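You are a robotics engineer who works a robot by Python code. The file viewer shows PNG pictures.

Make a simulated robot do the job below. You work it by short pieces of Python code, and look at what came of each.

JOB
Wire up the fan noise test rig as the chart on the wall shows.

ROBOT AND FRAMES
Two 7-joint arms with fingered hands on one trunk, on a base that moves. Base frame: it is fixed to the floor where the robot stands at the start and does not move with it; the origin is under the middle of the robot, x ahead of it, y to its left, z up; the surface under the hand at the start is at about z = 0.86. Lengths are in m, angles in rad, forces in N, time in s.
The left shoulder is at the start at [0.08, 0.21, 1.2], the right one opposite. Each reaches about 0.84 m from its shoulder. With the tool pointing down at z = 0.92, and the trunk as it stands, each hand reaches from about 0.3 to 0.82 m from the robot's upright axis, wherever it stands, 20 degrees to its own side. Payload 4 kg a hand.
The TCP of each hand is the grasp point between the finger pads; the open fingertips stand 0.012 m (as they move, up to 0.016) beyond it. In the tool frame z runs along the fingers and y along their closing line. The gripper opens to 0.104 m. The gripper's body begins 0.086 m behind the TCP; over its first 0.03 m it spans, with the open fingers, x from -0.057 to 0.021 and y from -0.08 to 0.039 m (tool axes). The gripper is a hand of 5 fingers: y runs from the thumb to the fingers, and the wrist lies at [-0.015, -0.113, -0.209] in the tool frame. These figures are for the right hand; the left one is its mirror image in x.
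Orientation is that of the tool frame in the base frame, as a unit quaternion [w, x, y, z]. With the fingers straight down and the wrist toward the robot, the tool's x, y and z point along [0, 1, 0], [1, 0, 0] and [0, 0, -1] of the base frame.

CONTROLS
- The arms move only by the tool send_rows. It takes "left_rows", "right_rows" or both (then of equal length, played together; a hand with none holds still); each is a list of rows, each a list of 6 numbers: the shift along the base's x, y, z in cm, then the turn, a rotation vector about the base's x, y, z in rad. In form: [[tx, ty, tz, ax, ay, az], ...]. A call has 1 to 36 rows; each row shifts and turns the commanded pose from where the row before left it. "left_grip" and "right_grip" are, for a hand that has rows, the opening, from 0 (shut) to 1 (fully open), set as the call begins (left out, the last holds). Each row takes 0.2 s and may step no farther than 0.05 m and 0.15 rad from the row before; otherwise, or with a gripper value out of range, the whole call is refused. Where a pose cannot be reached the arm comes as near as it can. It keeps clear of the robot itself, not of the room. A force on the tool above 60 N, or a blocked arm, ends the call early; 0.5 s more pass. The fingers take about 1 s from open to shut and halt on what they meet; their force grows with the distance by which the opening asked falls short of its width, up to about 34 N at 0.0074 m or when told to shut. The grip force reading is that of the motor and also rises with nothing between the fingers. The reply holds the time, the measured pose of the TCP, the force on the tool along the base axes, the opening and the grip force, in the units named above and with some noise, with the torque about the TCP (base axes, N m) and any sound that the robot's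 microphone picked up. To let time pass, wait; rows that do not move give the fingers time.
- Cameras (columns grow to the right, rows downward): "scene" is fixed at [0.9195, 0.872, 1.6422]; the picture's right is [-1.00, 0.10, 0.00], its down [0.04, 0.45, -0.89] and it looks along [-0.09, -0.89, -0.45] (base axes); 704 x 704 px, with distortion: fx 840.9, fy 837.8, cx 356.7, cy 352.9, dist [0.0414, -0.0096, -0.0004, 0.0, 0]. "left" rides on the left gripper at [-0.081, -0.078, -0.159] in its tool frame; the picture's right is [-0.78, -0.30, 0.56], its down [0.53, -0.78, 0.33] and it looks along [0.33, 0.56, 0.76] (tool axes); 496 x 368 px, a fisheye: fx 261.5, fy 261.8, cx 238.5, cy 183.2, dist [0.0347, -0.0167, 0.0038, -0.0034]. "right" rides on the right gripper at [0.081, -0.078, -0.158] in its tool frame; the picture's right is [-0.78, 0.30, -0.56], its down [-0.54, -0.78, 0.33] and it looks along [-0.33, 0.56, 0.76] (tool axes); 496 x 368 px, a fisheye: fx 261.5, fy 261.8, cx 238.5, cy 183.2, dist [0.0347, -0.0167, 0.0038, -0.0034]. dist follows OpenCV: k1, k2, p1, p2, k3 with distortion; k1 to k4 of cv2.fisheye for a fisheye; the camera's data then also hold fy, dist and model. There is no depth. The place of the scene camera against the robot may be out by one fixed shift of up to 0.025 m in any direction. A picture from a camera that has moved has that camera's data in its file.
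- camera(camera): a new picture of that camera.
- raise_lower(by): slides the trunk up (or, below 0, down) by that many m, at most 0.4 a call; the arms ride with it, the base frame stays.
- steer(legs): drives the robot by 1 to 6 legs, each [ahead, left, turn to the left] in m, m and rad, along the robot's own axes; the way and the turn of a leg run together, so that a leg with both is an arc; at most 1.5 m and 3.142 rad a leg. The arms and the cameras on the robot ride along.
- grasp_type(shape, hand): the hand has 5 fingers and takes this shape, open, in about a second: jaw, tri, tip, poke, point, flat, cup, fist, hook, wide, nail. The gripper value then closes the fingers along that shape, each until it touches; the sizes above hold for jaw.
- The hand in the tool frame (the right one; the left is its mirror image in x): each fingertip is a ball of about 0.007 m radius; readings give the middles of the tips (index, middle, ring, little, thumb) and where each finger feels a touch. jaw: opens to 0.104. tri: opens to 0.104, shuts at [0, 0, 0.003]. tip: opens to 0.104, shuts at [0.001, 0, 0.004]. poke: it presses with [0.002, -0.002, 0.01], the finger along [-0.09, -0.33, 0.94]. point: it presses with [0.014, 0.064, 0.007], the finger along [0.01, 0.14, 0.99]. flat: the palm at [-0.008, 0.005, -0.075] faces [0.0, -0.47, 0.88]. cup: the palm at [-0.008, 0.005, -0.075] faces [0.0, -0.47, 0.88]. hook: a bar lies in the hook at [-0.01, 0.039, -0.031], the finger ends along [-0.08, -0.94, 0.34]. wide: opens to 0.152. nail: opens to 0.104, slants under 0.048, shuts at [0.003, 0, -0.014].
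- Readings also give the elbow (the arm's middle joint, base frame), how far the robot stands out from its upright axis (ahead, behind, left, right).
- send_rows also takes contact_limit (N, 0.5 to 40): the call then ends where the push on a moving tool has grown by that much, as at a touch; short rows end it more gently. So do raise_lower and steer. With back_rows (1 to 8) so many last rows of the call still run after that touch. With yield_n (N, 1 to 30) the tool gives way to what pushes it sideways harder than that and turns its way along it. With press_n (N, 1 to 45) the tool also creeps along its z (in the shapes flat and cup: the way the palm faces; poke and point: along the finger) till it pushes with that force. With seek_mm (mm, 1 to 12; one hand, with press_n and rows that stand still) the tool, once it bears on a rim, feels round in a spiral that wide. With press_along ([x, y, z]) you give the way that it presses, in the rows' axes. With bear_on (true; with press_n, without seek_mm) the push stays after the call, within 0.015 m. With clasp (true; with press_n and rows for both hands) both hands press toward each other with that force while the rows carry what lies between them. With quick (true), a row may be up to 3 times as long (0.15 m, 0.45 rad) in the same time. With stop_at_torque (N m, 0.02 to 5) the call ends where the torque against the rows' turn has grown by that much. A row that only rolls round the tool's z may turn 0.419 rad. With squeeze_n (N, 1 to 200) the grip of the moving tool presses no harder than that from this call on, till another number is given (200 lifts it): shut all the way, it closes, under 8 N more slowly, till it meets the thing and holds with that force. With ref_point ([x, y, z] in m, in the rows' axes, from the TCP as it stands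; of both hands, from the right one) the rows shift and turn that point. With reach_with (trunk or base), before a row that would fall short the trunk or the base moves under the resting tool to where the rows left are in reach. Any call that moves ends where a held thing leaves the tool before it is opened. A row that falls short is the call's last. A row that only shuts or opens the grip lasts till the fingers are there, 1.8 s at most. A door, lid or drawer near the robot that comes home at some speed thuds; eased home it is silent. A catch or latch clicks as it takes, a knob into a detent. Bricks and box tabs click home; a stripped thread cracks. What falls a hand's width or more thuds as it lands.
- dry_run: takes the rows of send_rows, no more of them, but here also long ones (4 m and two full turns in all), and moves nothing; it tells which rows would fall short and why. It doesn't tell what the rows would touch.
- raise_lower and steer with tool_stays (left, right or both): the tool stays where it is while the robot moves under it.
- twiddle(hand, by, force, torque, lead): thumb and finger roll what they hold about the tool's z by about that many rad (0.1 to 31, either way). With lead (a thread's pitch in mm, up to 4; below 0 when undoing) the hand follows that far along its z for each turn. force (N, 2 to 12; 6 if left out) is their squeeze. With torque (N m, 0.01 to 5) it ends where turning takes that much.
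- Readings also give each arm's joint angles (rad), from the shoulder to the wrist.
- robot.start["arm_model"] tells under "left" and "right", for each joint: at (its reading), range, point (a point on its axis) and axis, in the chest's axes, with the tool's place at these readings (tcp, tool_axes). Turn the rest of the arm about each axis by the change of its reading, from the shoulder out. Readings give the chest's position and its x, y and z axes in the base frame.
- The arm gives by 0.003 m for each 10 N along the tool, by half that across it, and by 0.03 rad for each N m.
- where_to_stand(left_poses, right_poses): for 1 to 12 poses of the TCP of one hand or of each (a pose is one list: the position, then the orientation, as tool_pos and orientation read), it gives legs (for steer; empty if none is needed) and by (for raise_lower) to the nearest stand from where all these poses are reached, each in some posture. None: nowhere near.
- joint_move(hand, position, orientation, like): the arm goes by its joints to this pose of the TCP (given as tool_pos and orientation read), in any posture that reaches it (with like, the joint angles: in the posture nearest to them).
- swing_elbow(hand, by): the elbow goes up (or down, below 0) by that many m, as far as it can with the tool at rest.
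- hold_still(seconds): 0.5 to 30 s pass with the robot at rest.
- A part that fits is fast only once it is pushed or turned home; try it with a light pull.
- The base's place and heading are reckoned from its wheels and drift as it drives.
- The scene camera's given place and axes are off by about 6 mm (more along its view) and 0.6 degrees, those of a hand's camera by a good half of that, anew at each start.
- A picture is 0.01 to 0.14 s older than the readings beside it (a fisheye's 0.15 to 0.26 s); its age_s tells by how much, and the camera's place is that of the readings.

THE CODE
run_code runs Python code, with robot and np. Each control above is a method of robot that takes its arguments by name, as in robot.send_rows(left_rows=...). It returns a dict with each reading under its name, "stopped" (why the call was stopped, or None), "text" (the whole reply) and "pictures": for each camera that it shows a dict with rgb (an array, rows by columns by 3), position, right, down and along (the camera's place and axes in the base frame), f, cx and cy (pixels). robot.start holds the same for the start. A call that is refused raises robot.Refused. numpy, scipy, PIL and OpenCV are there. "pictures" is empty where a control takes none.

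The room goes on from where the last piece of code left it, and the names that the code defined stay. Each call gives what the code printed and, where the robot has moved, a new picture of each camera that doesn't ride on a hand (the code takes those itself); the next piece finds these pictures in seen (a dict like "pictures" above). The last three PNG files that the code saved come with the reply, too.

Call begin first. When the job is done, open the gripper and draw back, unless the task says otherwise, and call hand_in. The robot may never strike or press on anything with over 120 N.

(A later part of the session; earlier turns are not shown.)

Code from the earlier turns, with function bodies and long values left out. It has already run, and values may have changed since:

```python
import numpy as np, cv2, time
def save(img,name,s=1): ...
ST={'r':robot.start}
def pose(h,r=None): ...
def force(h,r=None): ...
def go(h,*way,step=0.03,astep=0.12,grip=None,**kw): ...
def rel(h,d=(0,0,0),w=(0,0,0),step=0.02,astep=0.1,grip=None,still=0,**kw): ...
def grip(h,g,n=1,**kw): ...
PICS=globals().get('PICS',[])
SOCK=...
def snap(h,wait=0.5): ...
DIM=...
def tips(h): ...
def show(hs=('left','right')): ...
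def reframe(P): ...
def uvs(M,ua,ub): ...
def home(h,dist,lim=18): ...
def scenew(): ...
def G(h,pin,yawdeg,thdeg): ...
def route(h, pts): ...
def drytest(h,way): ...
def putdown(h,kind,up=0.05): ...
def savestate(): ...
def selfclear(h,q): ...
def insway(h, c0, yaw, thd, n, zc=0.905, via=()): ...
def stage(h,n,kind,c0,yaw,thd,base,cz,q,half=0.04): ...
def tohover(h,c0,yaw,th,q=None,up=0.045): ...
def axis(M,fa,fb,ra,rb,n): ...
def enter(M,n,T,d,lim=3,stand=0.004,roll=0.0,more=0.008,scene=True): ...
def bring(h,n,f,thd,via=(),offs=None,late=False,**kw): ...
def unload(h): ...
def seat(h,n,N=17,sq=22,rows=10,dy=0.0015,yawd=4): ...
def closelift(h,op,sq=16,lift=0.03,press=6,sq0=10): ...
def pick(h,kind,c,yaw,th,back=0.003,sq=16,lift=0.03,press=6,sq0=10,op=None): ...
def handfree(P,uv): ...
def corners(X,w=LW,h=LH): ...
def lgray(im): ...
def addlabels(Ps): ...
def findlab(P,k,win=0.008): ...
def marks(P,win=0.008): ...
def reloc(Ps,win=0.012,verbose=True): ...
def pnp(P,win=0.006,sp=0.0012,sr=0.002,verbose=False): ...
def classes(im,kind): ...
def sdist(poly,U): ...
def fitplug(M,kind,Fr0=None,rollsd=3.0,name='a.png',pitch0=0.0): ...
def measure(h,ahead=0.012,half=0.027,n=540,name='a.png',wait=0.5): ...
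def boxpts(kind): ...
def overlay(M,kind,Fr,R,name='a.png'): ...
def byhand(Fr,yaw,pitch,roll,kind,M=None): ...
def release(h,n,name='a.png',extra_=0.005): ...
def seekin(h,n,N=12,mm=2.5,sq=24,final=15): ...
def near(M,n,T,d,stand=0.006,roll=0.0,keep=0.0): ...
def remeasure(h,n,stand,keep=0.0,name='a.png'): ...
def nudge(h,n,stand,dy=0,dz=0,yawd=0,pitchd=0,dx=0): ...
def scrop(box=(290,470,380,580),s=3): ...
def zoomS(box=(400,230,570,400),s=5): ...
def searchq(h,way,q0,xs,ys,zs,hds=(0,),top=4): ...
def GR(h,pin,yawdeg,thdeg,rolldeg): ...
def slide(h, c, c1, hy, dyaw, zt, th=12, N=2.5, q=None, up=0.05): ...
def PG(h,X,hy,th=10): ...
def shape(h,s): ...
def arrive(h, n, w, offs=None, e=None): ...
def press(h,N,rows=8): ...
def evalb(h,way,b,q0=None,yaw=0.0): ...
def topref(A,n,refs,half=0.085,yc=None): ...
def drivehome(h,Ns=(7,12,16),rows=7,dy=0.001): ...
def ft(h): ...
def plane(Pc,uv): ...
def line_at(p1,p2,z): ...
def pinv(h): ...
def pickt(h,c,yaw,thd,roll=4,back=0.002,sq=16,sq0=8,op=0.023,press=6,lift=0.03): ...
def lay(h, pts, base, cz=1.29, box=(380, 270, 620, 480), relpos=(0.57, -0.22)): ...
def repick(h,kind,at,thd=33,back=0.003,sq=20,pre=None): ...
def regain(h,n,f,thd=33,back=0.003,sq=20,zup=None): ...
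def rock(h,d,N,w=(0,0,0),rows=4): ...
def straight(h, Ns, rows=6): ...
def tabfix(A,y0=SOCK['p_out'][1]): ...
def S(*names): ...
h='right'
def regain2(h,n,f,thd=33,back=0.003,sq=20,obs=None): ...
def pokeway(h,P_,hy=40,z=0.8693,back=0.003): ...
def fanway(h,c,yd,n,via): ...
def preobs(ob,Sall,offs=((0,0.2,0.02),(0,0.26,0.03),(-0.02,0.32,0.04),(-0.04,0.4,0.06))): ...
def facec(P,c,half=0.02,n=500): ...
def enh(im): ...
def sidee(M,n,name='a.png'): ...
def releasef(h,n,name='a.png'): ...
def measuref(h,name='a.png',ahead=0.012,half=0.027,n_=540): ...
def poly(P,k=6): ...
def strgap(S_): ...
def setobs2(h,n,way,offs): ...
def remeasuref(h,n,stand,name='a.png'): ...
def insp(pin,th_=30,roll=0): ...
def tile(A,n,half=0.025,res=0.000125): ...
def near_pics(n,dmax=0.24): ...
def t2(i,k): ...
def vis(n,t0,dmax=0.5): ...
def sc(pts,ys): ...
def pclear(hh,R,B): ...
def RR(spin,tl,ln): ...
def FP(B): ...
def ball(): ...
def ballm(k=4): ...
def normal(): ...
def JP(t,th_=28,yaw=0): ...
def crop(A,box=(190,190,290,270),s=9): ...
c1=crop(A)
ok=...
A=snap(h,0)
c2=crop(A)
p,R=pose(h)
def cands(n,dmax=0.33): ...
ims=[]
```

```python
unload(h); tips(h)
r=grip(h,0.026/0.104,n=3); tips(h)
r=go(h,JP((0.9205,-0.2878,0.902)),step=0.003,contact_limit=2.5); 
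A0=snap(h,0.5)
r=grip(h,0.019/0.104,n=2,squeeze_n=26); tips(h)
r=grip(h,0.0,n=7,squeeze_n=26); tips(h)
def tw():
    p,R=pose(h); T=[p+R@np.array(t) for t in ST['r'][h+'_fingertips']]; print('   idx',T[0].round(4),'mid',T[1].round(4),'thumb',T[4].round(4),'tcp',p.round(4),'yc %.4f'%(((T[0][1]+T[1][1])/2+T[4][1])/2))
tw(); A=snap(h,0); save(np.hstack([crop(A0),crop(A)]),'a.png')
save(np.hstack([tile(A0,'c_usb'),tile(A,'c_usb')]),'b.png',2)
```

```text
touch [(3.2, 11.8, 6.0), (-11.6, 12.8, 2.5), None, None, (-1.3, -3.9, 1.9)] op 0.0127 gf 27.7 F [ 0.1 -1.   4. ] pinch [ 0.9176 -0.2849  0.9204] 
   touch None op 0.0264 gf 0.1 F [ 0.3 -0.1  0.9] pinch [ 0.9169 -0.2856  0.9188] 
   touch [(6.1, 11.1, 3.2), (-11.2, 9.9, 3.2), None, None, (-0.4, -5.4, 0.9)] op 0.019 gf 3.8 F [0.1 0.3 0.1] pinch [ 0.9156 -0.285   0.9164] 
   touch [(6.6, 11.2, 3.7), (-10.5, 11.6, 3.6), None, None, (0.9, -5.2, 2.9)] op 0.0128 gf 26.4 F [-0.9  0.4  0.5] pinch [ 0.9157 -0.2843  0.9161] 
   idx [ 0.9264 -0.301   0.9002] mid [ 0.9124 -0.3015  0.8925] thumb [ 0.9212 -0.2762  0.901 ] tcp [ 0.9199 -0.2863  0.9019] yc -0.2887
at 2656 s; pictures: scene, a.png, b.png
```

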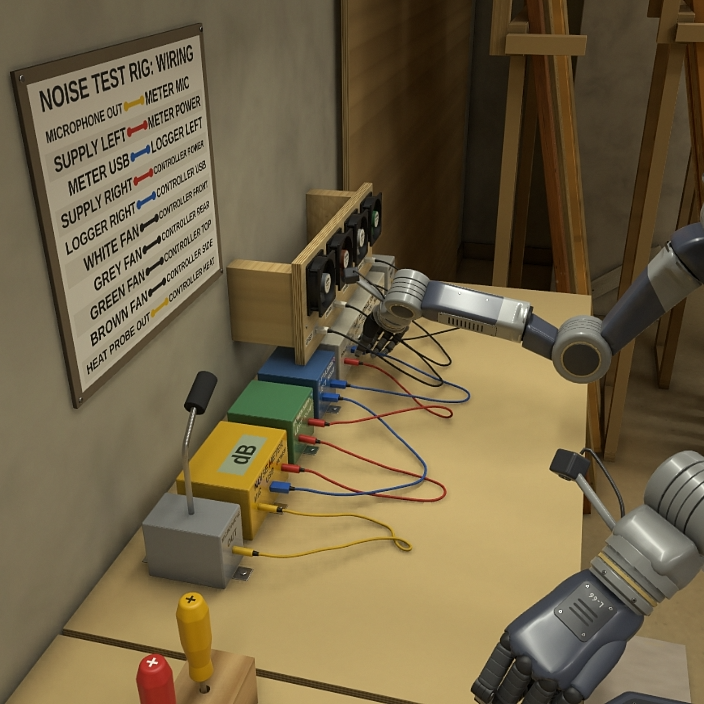

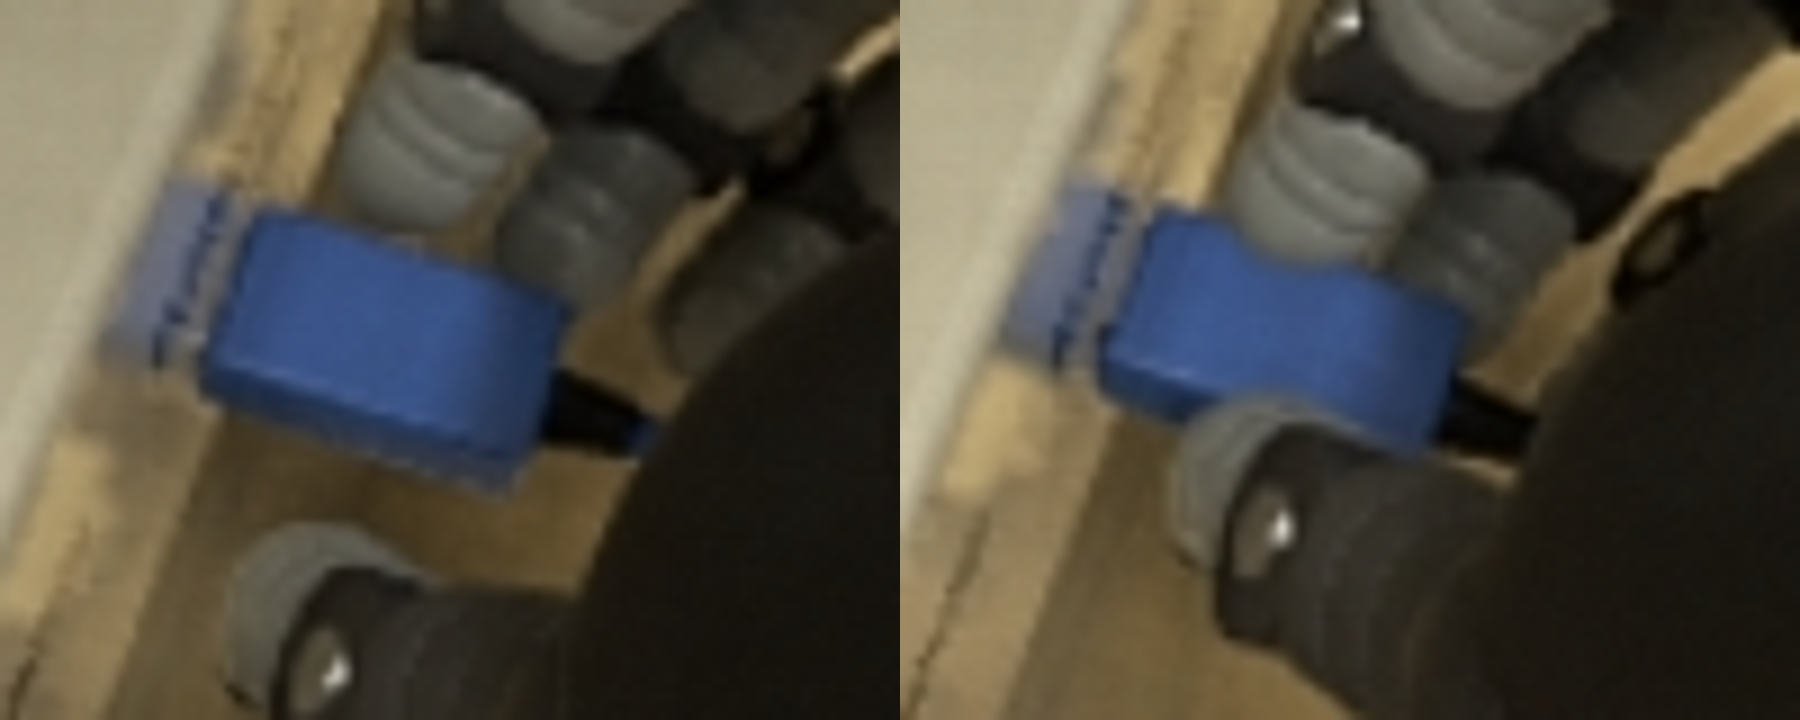

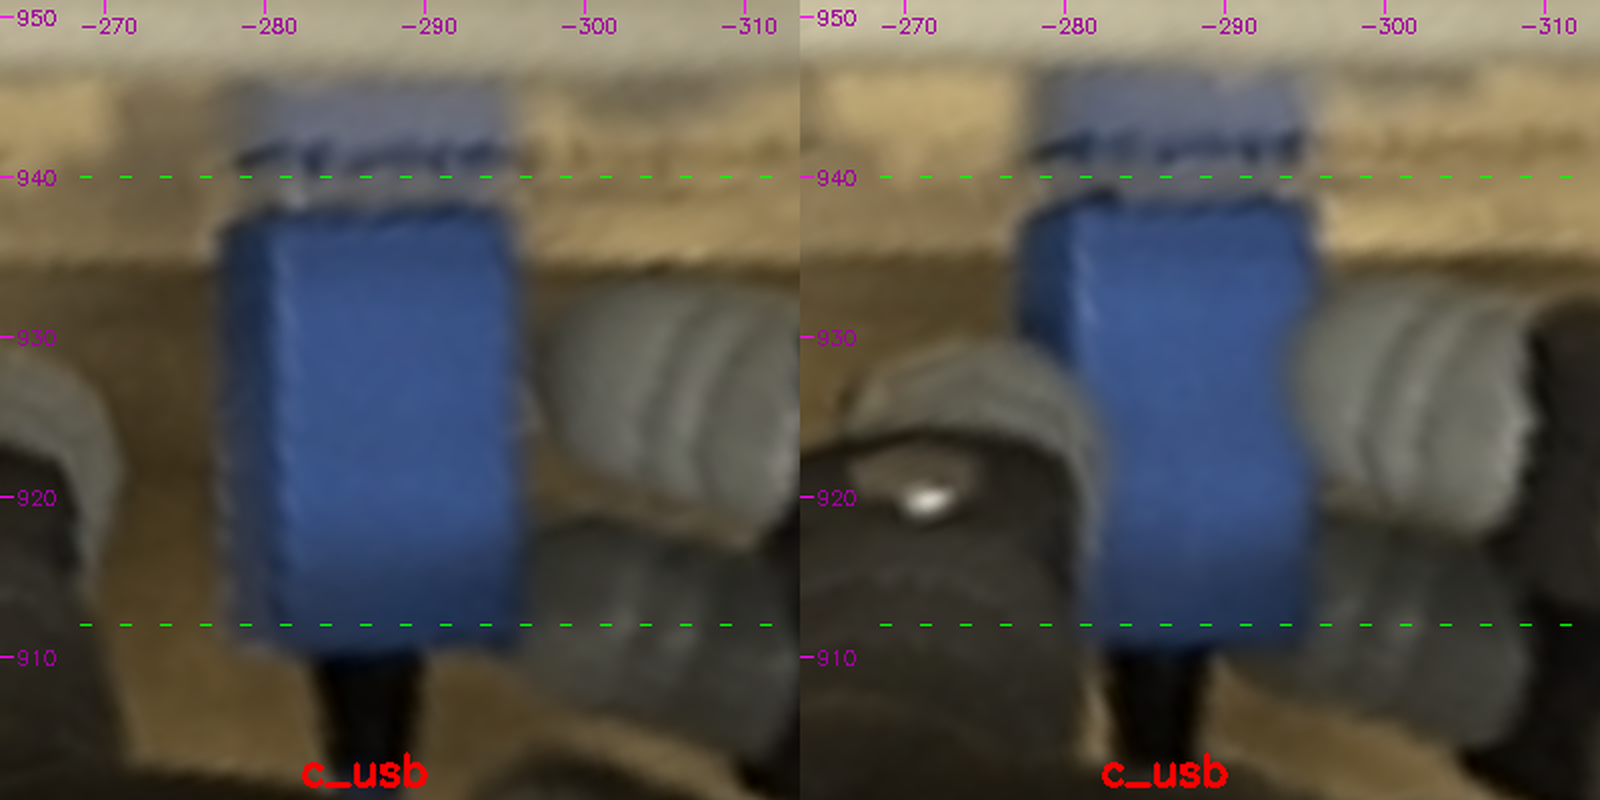

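```python
ims=[]
press(h,5,5); tw(); ims.append(tile(snap(h,0),'c_usb'))
for k in range(3):
    s=rock(h,[0,0,0.001],5,rows=3); tw(); ims.append(tile(snap(h,0),'c_usb'))
    if s or force(h)[2]<-1.5: break
save(np.hstack(ims),'a.png')
```

```text
N 5 moved [ 0.7 -0.9  0.5]
   touch [(5.2, 10.2, 4.7), (-11.1, 11.7, 3.8), None, None, (0.3, -4.7, 1.4)] op 0.0127 gf 26.0 F [-3.7  1.   0.8] pinch [ 0.9164 -0.2852  0.9166] 
   idx [ 0.927  -0.302   0.9007] mid [ 0.913  -0.3024  0.8931] thumb [ 0.9214 -0.2766  0.9018] tcp [ 0.9206 -0.2873  0.9024] yc -0.2894
   rock [0, 0, 0.001] moved [ 0.2 -0.2  0.5]
   touch [(4.5, 10.8, 3.2), (-11.2, 11.4, 4.3), None, None, (0.0, -5.3, 1.8)] op 0.0127 gf 26.1 F [-5.2  1.   0.4] pinch [ 0.9166 -0.2854  0.9171] 
   idx [ 0.9272 -0.3021  0.9012] mid [ 0.9131 -0.3026  0.8936] thumb [ 0.9215 -0.2767  0.9023] tcp [ 0.9208 -0.2874  0.9029] yc -0.2896
   rock [0, 0, 0.001] moved [-0.4  1.4 -1.2]
   touch [(4.9, 11.3, 4.3), (-11.5, 11.2, 3.7), None, None, (-0.3, -5.1, 2.1)] op 0.0127 gf 25.8 F [-4.2  0.9 -0.6] pinch [ 0.9162 -0.2839  0.9159] 
   idx [ 0.9268 -0.3007  0.9   ] mid [ 0.9127 -0.3012  0.8924] thumb [ 0.9211 -0.2753  0.9011] tcp [ 0.9204 -0.286   0.9017] yc -0.2881
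   rock [0, 0, 0.001] moved [ 0.2 -0.2  0.3]
   touch [(5.5, 10.9, 4.2), (-11.1, 11.0, 4.1), None, None, (0.3, -4.3, 1.5)] op 0.0127 gf 25.7 F [-5.3  1.3 -0.8] pinch [ 0.9163 -0.2841  0.9162] 
   idx [ 0.927  -0.3008  0.9003] mid [ 0.9129 -0.3013  0.8927] thumb [ 0.9212 -0.2755  0.9014] tcp [ 0.9205 -0.2862  0.902 ] yc -0.2883
at 2661 s; pictures: scene, a.png
```

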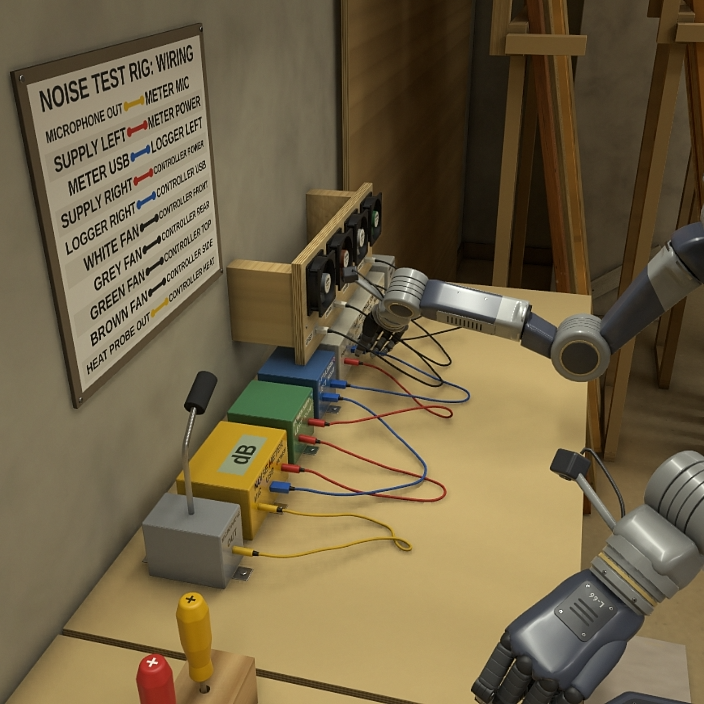

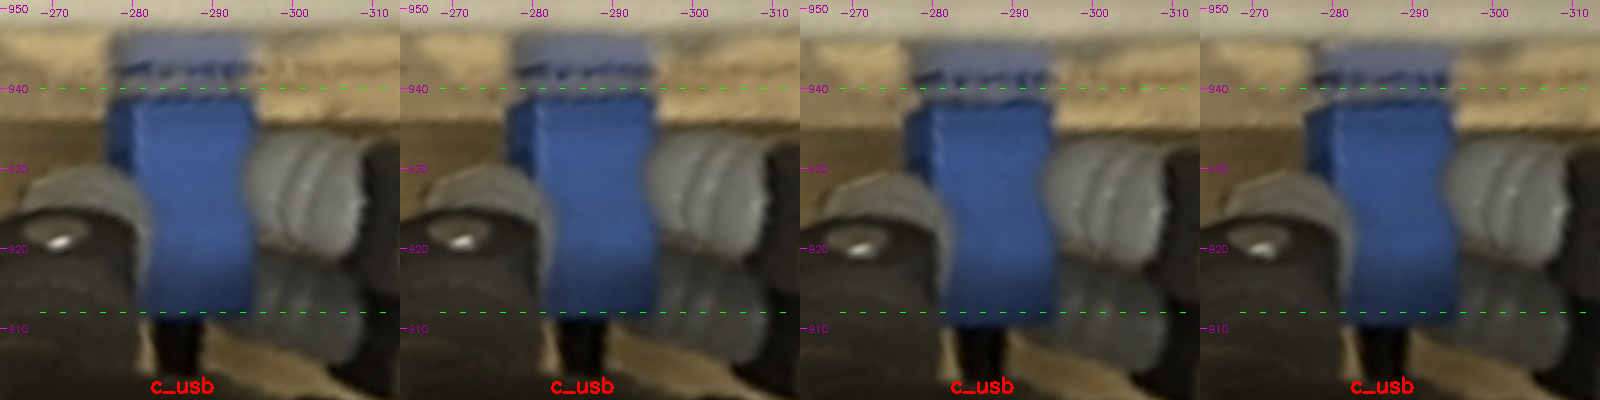

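```python
ims=[]
s=rock(h,[0,0.0006,0],9,rows=6); tw(); ims.append(tile(snap(h,0),'c_usb')); 
if not s:
    s=press(h,13,7); tw(); ims.append(tile(snap(h,0),'c_usb'))
print(s); save(np.hstack(ims),'a.png',2); save(crop(PICS[-1]),'b.png')
```

```text
rock [0, 0.0006, 0] moved [ 1.9 -0.6  0.6]
   touch [(4.9, 10.5, 4.1), (-10.7, 11.1, 3.8), None, None, (-0.8, -4.4, 2.1)] op 0.0126 gf 26.4 F [-7.4  0.  -1.1] pinch [ 0.9183 -0.2847  0.9168] 
   idx [ 0.9287 -0.3015  0.9008] mid [ 0.9146 -0.3019  0.8933] thumb [ 0.9218 -0.2767  0.9008] tcp [ 0.9223 -0.2868  0.9026] yc -0.2892
   N 13 moved [ 0.7 -0.3  1.2]
   touch [(4.6, 11.1, 4.1), (-11.0, 11.1, 3.7), None, None, (-2.0, -5.3, 1.8)] op 0.0126 gf 25.8 F [-11.6   1.1  -0.2] pinch [ 0.919  -0.2851  0.9181] 
   idx [ 0.9294 -0.3019  0.902 ] mid [ 0.9149 -0.3035  0.8953] thumb [ 0.9217 -0.2776  0.9015] tcp [ 0.9231 -0.2871  0.9038] yc -0.2901
False
at 2664 s; pictures: scene, a.png, b.png
```

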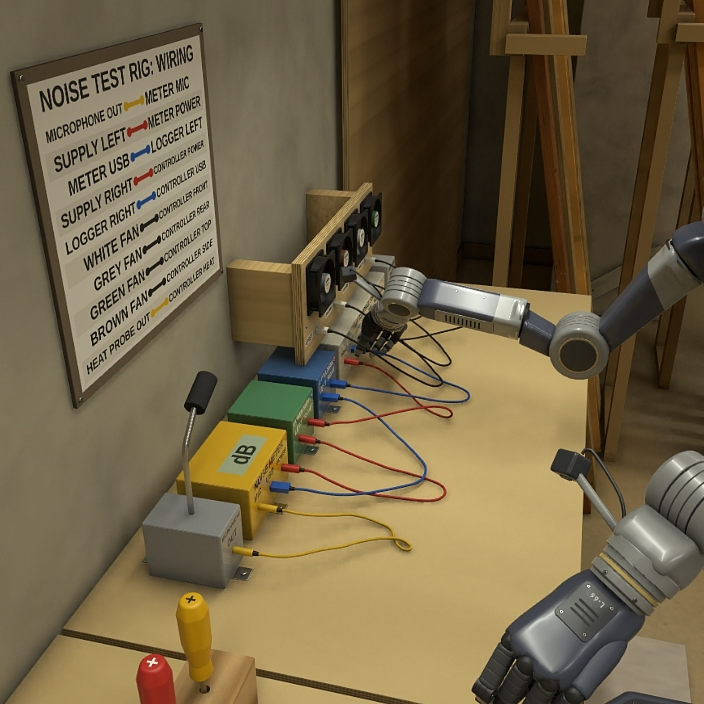

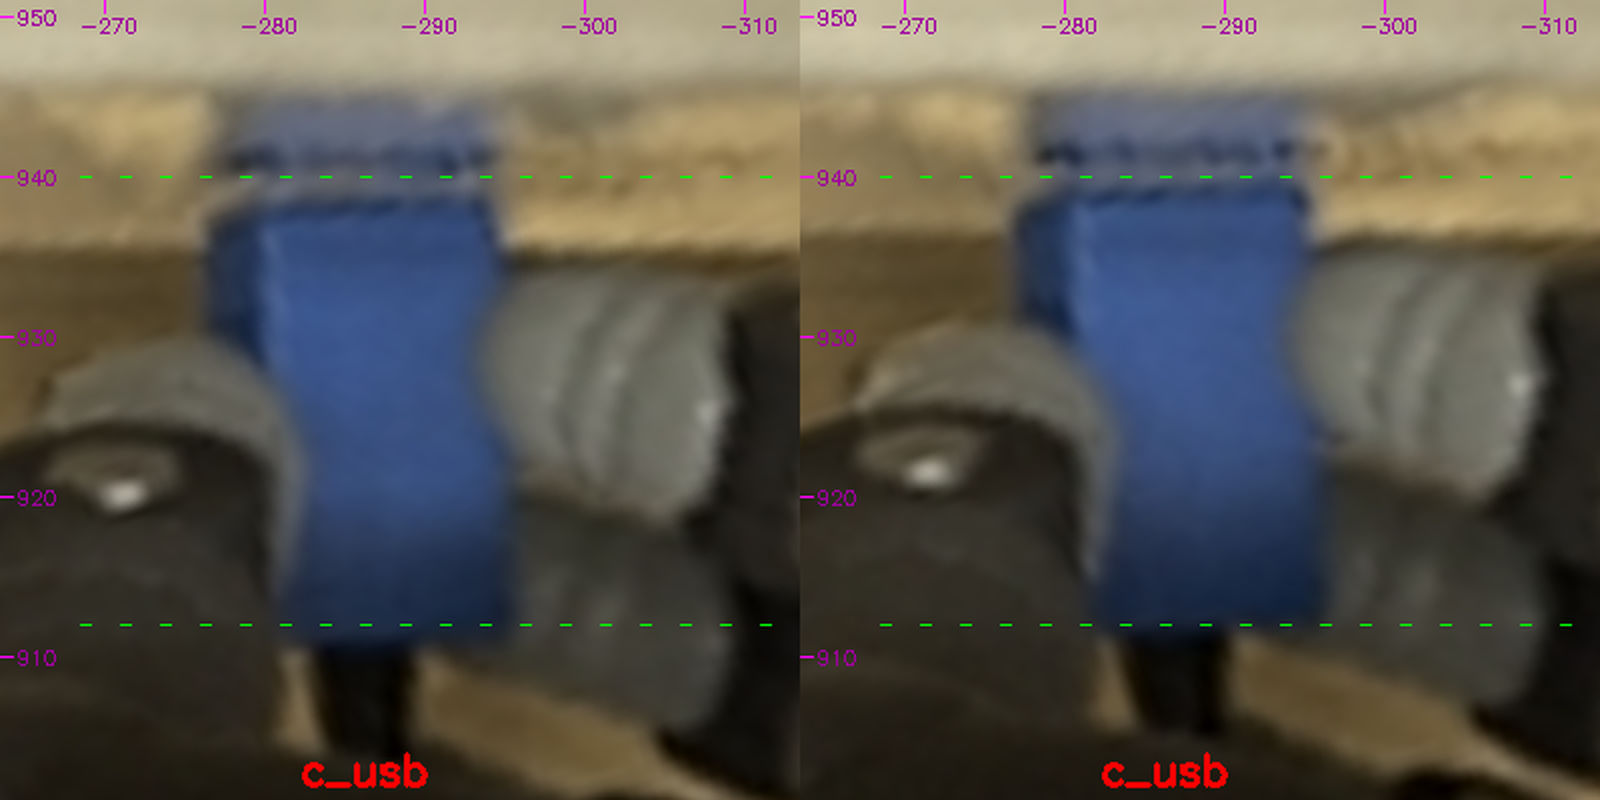

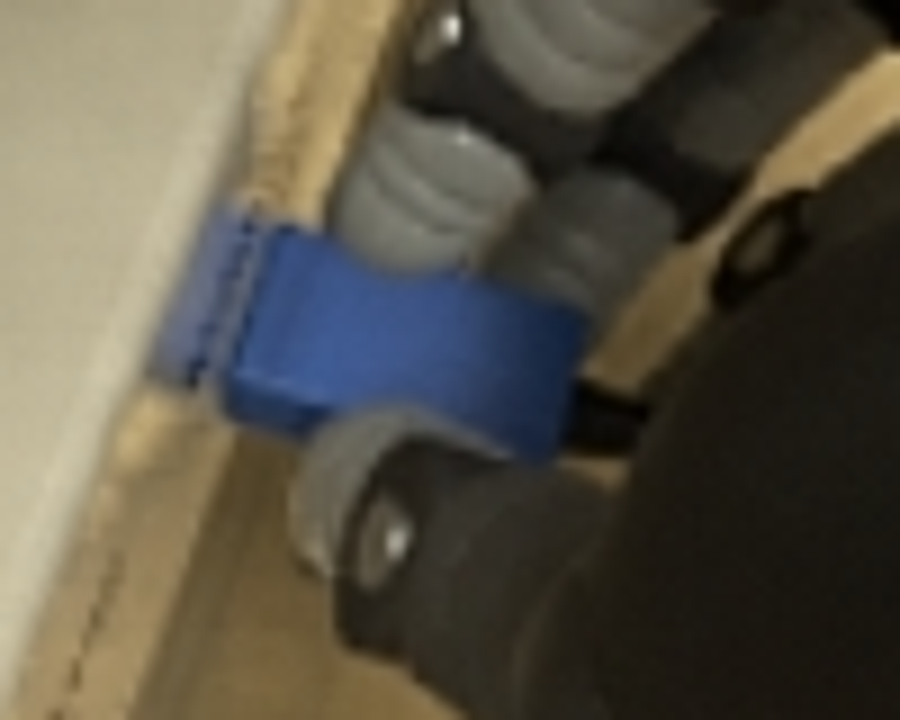

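```python
ims=[]
s=rock(h,[0,0.0010,0],14,rows=6); tw(); ims.append(tile(snap(h,0),'c_usb')); 
# unload carefully in small steps
for k in range(8):
    F=force(h)
    if F[0]>-2.5: break
    rel(h,[max(F[0]*0.0003,-0.003),0,0],step=0.003,still=3); tips(h)
ims.append(tile(snap(h,0),'c_usb'))
r=grip(h,0.032/0.104,n=4); tips(h)
A=snap(h,0.5); ims.append(tile(A,'c_usb'))
save(np.hstack(ims),'a.png',1.5); save(crop(A),'b.png')
```

```text
rock [0, 0.001, 0] moved [0.3 0.5 0.1]
   touch [(5.3, 10.9, 4.1), (-10.6, 10.7, 3.9), None, None, (-1.9, -5.4, 1.7)] op 0.0126 gf 26.0 F [-13.7   0.    0.4] pinch [ 0.9193 -0.2846  0.9181] 
   idx [ 0.9296 -0.3015  0.9021] mid [ 0.9152 -0.3031  0.8954] thumb [ 0.9213 -0.2778  0.902 ] tcp [ 0.9234 -0.2867  0.9039] yc -0.2900
   touch [(5.1, 11.8, 4.4), (-10.6, 10.8, 4.3), None, None, (-1.0, -4.7, 2.8)] op 0.0126 gf 26.3 F [-9.2 -0.3  0.7] pinch [ 0.9197 -0.2851  0.9167] 
   touch [(4.6, 11.2, 3.3), (-10.4, 10.8, 4.3), None, None, (-0.4, -5.3, 2.0)] op 0.0127 gf 26.1 F [-5.5 -1.1 -1.2] pinch [ 0.9192 -0.2848  0.917 ] 
   touch [(5.3, 11.1, 4.3), (-11.1, 11.4, 4.0), None, None, (-0.5, -5.1, 1.3)] op 0.0126 gf 26.0 F [-2.7 -1.2 -1.3] pinch [ 0.9172 -0.285   0.9178] 
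   touch [(4.9, 12.0, 3.7), (-11.0, 10.2, 3.7), None, None, (0.3, -4.7, 1.9)] op 0.0123 gf 26.0 F [-1.3 -2.1 -2.6] pinch [ 0.9168 -0.2847  0.918 ] 
   touch None op 0.0329 gf 0.0 F [-0.1 -0.6 -1. ] pinch [ 0.9177 -0.2838  0.919 ]
at 2671 s; pictures: scene, a.png, b.png
```

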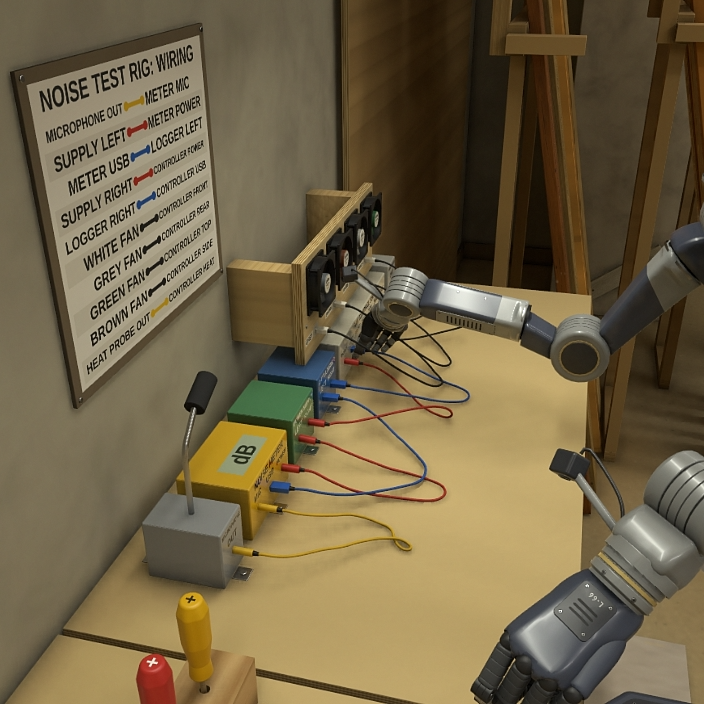

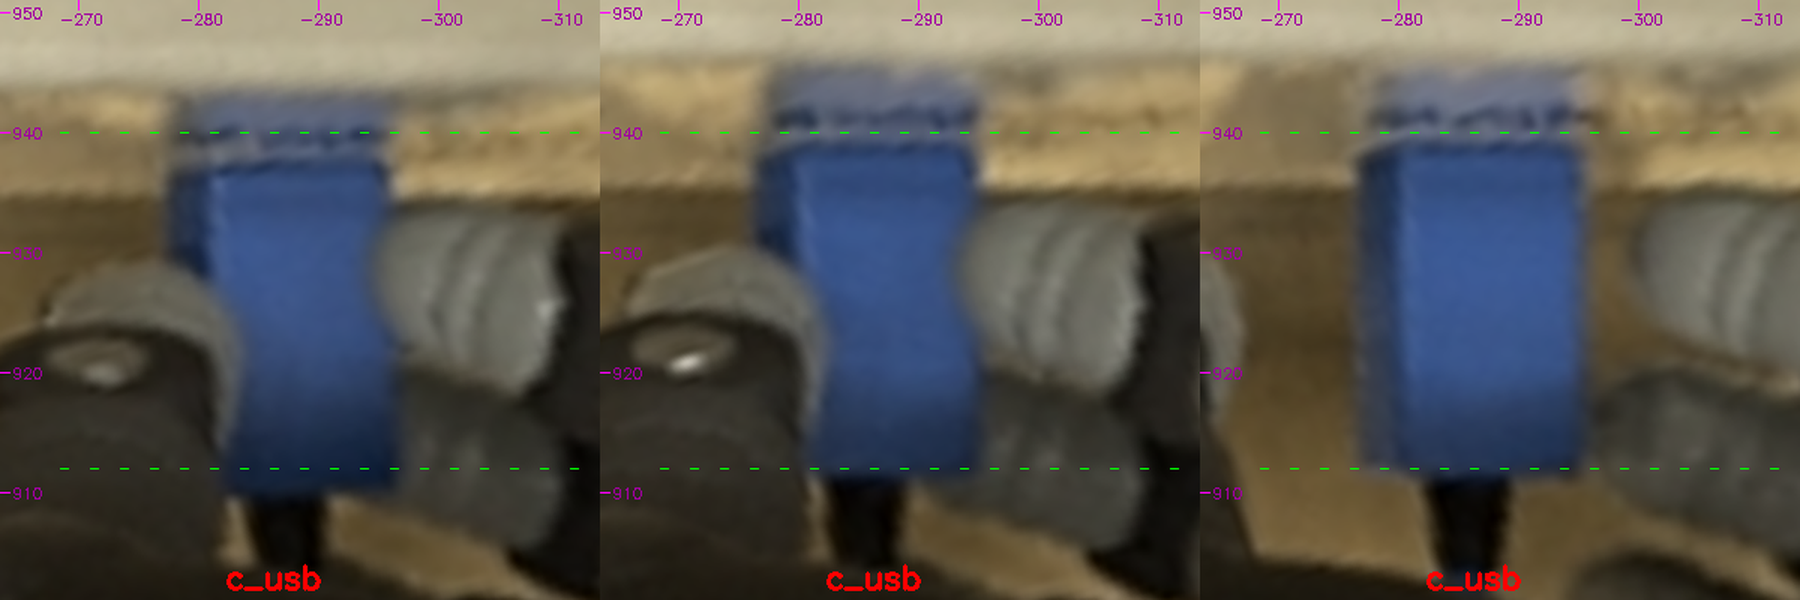

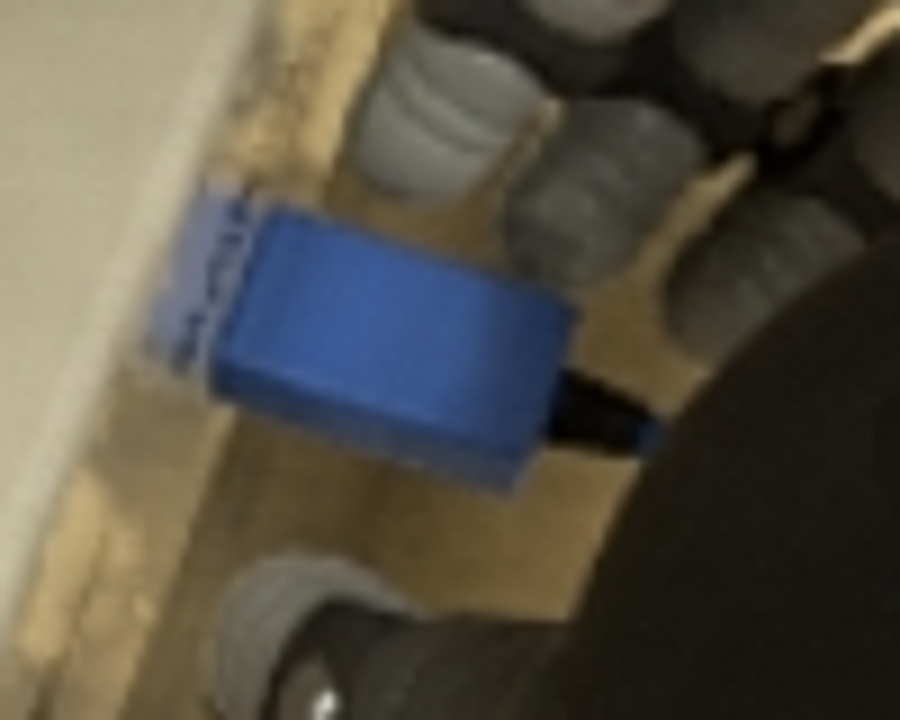

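```python
r=go(h,JP((0.910,-0.2885,0.926)),step=0.005,contact_limit=2.0); tips(h)
if not r['stopped']:
    r=go(h,JP((0.902,-0.296,0.9425)),step=0.006,contact_limit=2.0,grip=0.044/0.104); tips(h)
    A1=snap(h,0.5)
if not r['stopped']:
    r=go(h,JP((0.872,-0.297,0.999)),step=0.01,contact_limit=2.0); tips(h)
A=snap(h,0.7); show(h); save(A1['rgb'],'a.png',2); save(A['rgb'],'b.png',2)
```

```text
touch None op 0.0328 gf 0.0 F [ 0.4  1.2 -0.8] pinch [ 0.9052 -0.2846  0.9388] 
   touch None op 0.0442 gf 0.1 F [0.2 0.4 0.9] pinch [ 0.8983 -0.2956  0.959 ] 
   touch None op 0.0442 gf 0.0 F [ 0.1 -0.8  0.4] pinch [ 0.8671 -0.2943  1.0127] 
t 2678.2 base [0.2354 0.0481 0.0026] cz 1.2499
  right [ 0.8714 -0.2964  0.9984] z [ 0.47  0.01 -0.88] F [ 0.   0.3 -0.1] op 0.0442 q [ 0.    0.75  0.1   1.32 -0.66 -1.53  1.49]
at 2678 s; pictures: scene, a.png, b.png
```

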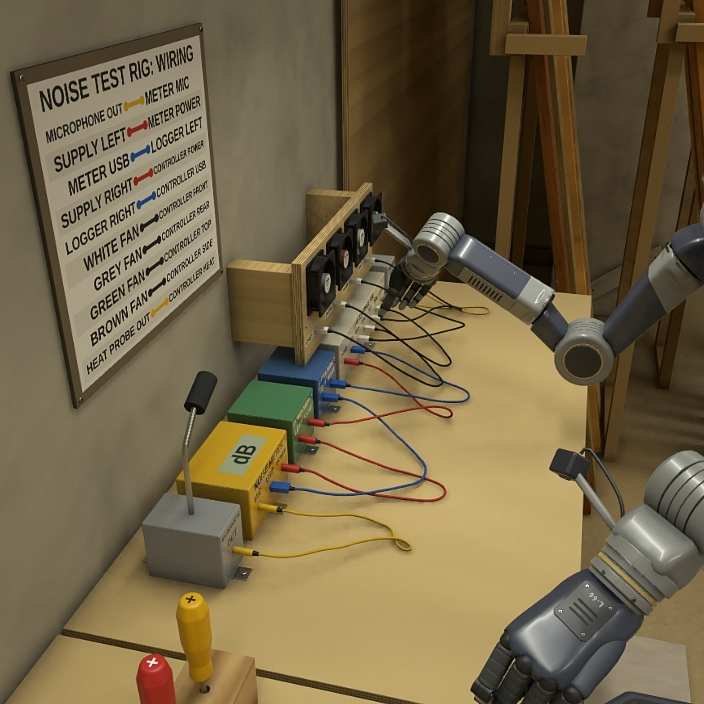

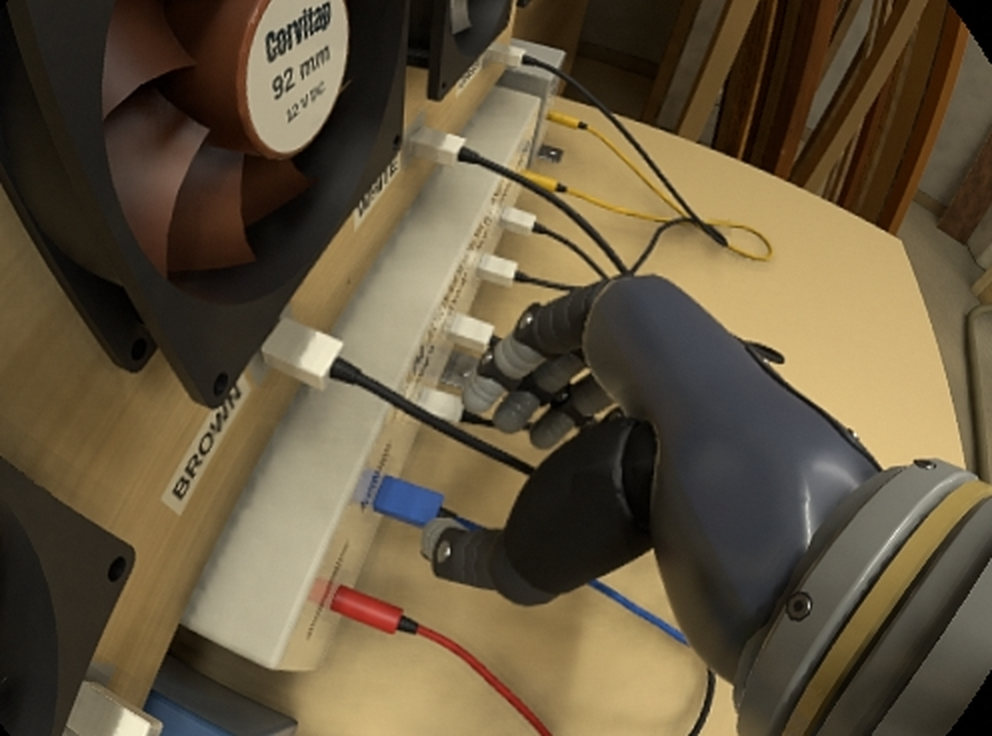

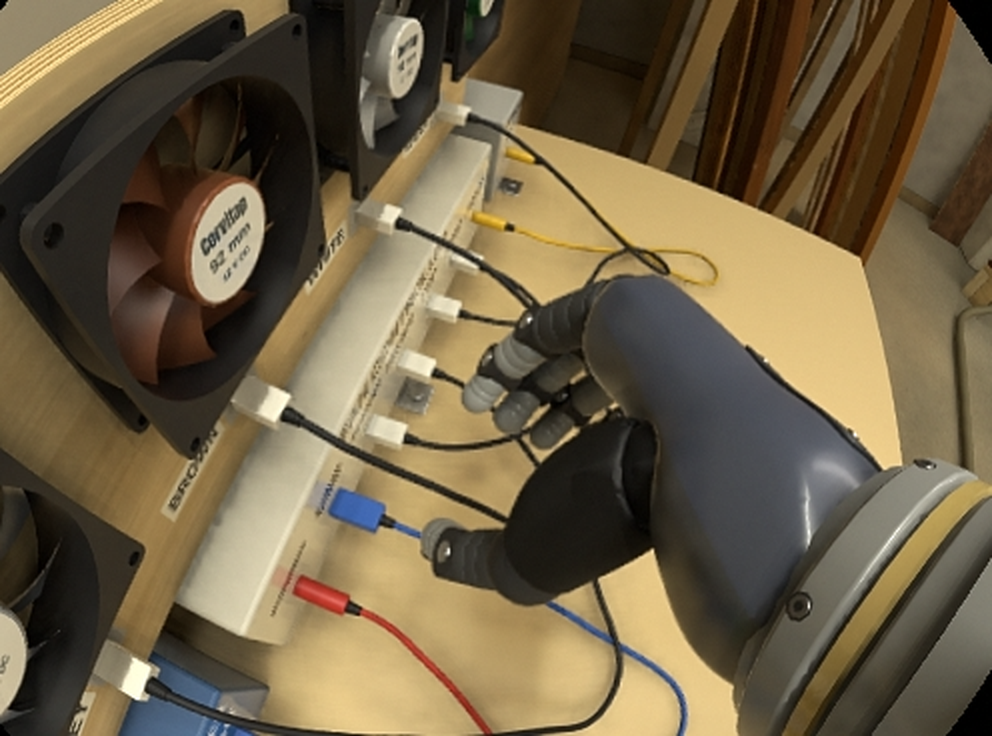

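```python
print([(P['id'],round(P['r']['time_s'])) for P in PICS[479:484]])
names=[n for n in SOCK if n in('c_usb','c_pow','c_front','brown','f_brown','white')]; print(list(SOCK))
rows=[]
for P in (PICS[482],A1,A):
    rows.append(np.hstack([tile(P,n) for n in names]))
save(np.vstack(rows),'a.png',0.9)
```

```text
[(479, 2619), (480, 2619), (481, 2622), (482, 2625), (483, 2627)]
['mic_out', 'm_mic', 'm_usb', 'm_pow', 's_left', 's_right', 'l_left', 'l_right', 'c_pow', 'c_usb', 'c_front', 'c_rear', 'c_top', 'c_side', 'c_heat', 'p_out', 'grey', 'brown', 'white', 'green']
at 2678 s; pictures: a.png
```

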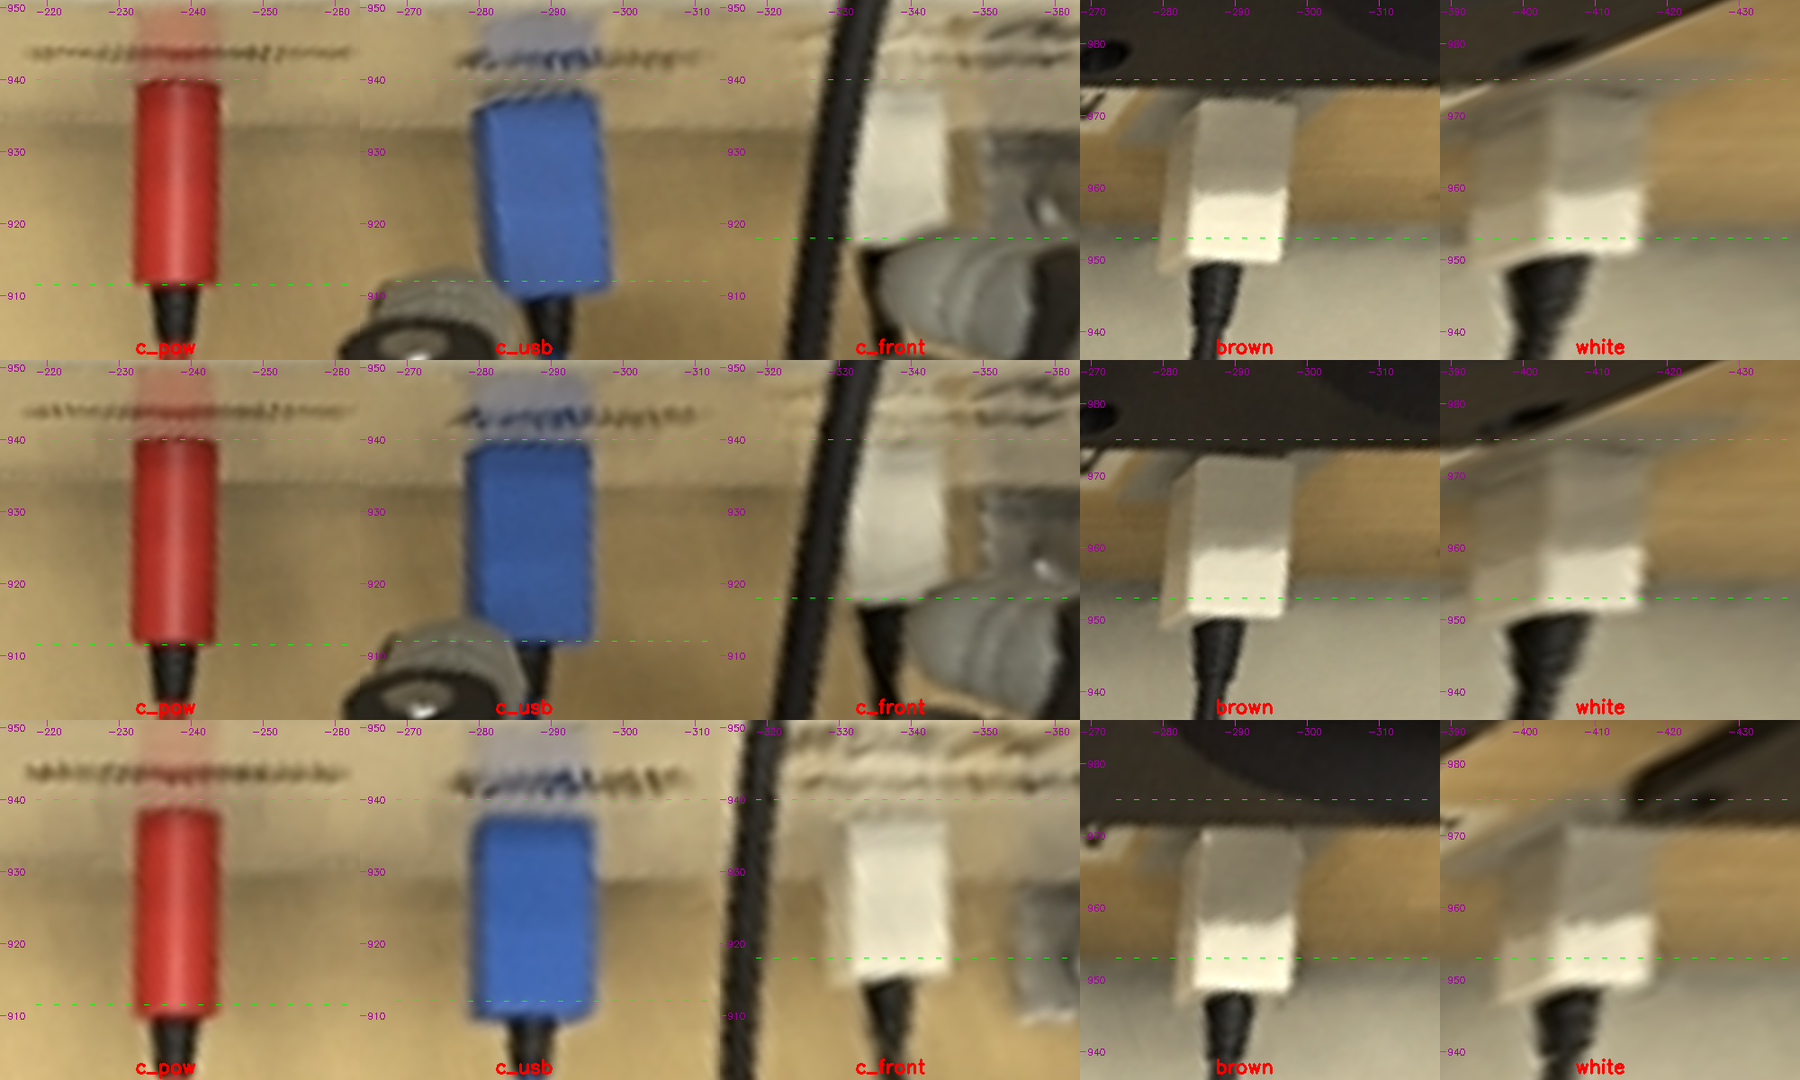

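```python
save(np.hstack([crop(A1,(115,140,195,210),10),crop(A1,(190,50,270,120),10)]),'a.png')
save(np.hstack([crop(PICS[483],(130,115,210,185),10),crop(A,(35,305,115,368),10).repeat(1,0) if False else crop(A,(30,298,110,368),10)]),'b.png')
```

```text
at 2678 s; pictures: a.png, b.png
```

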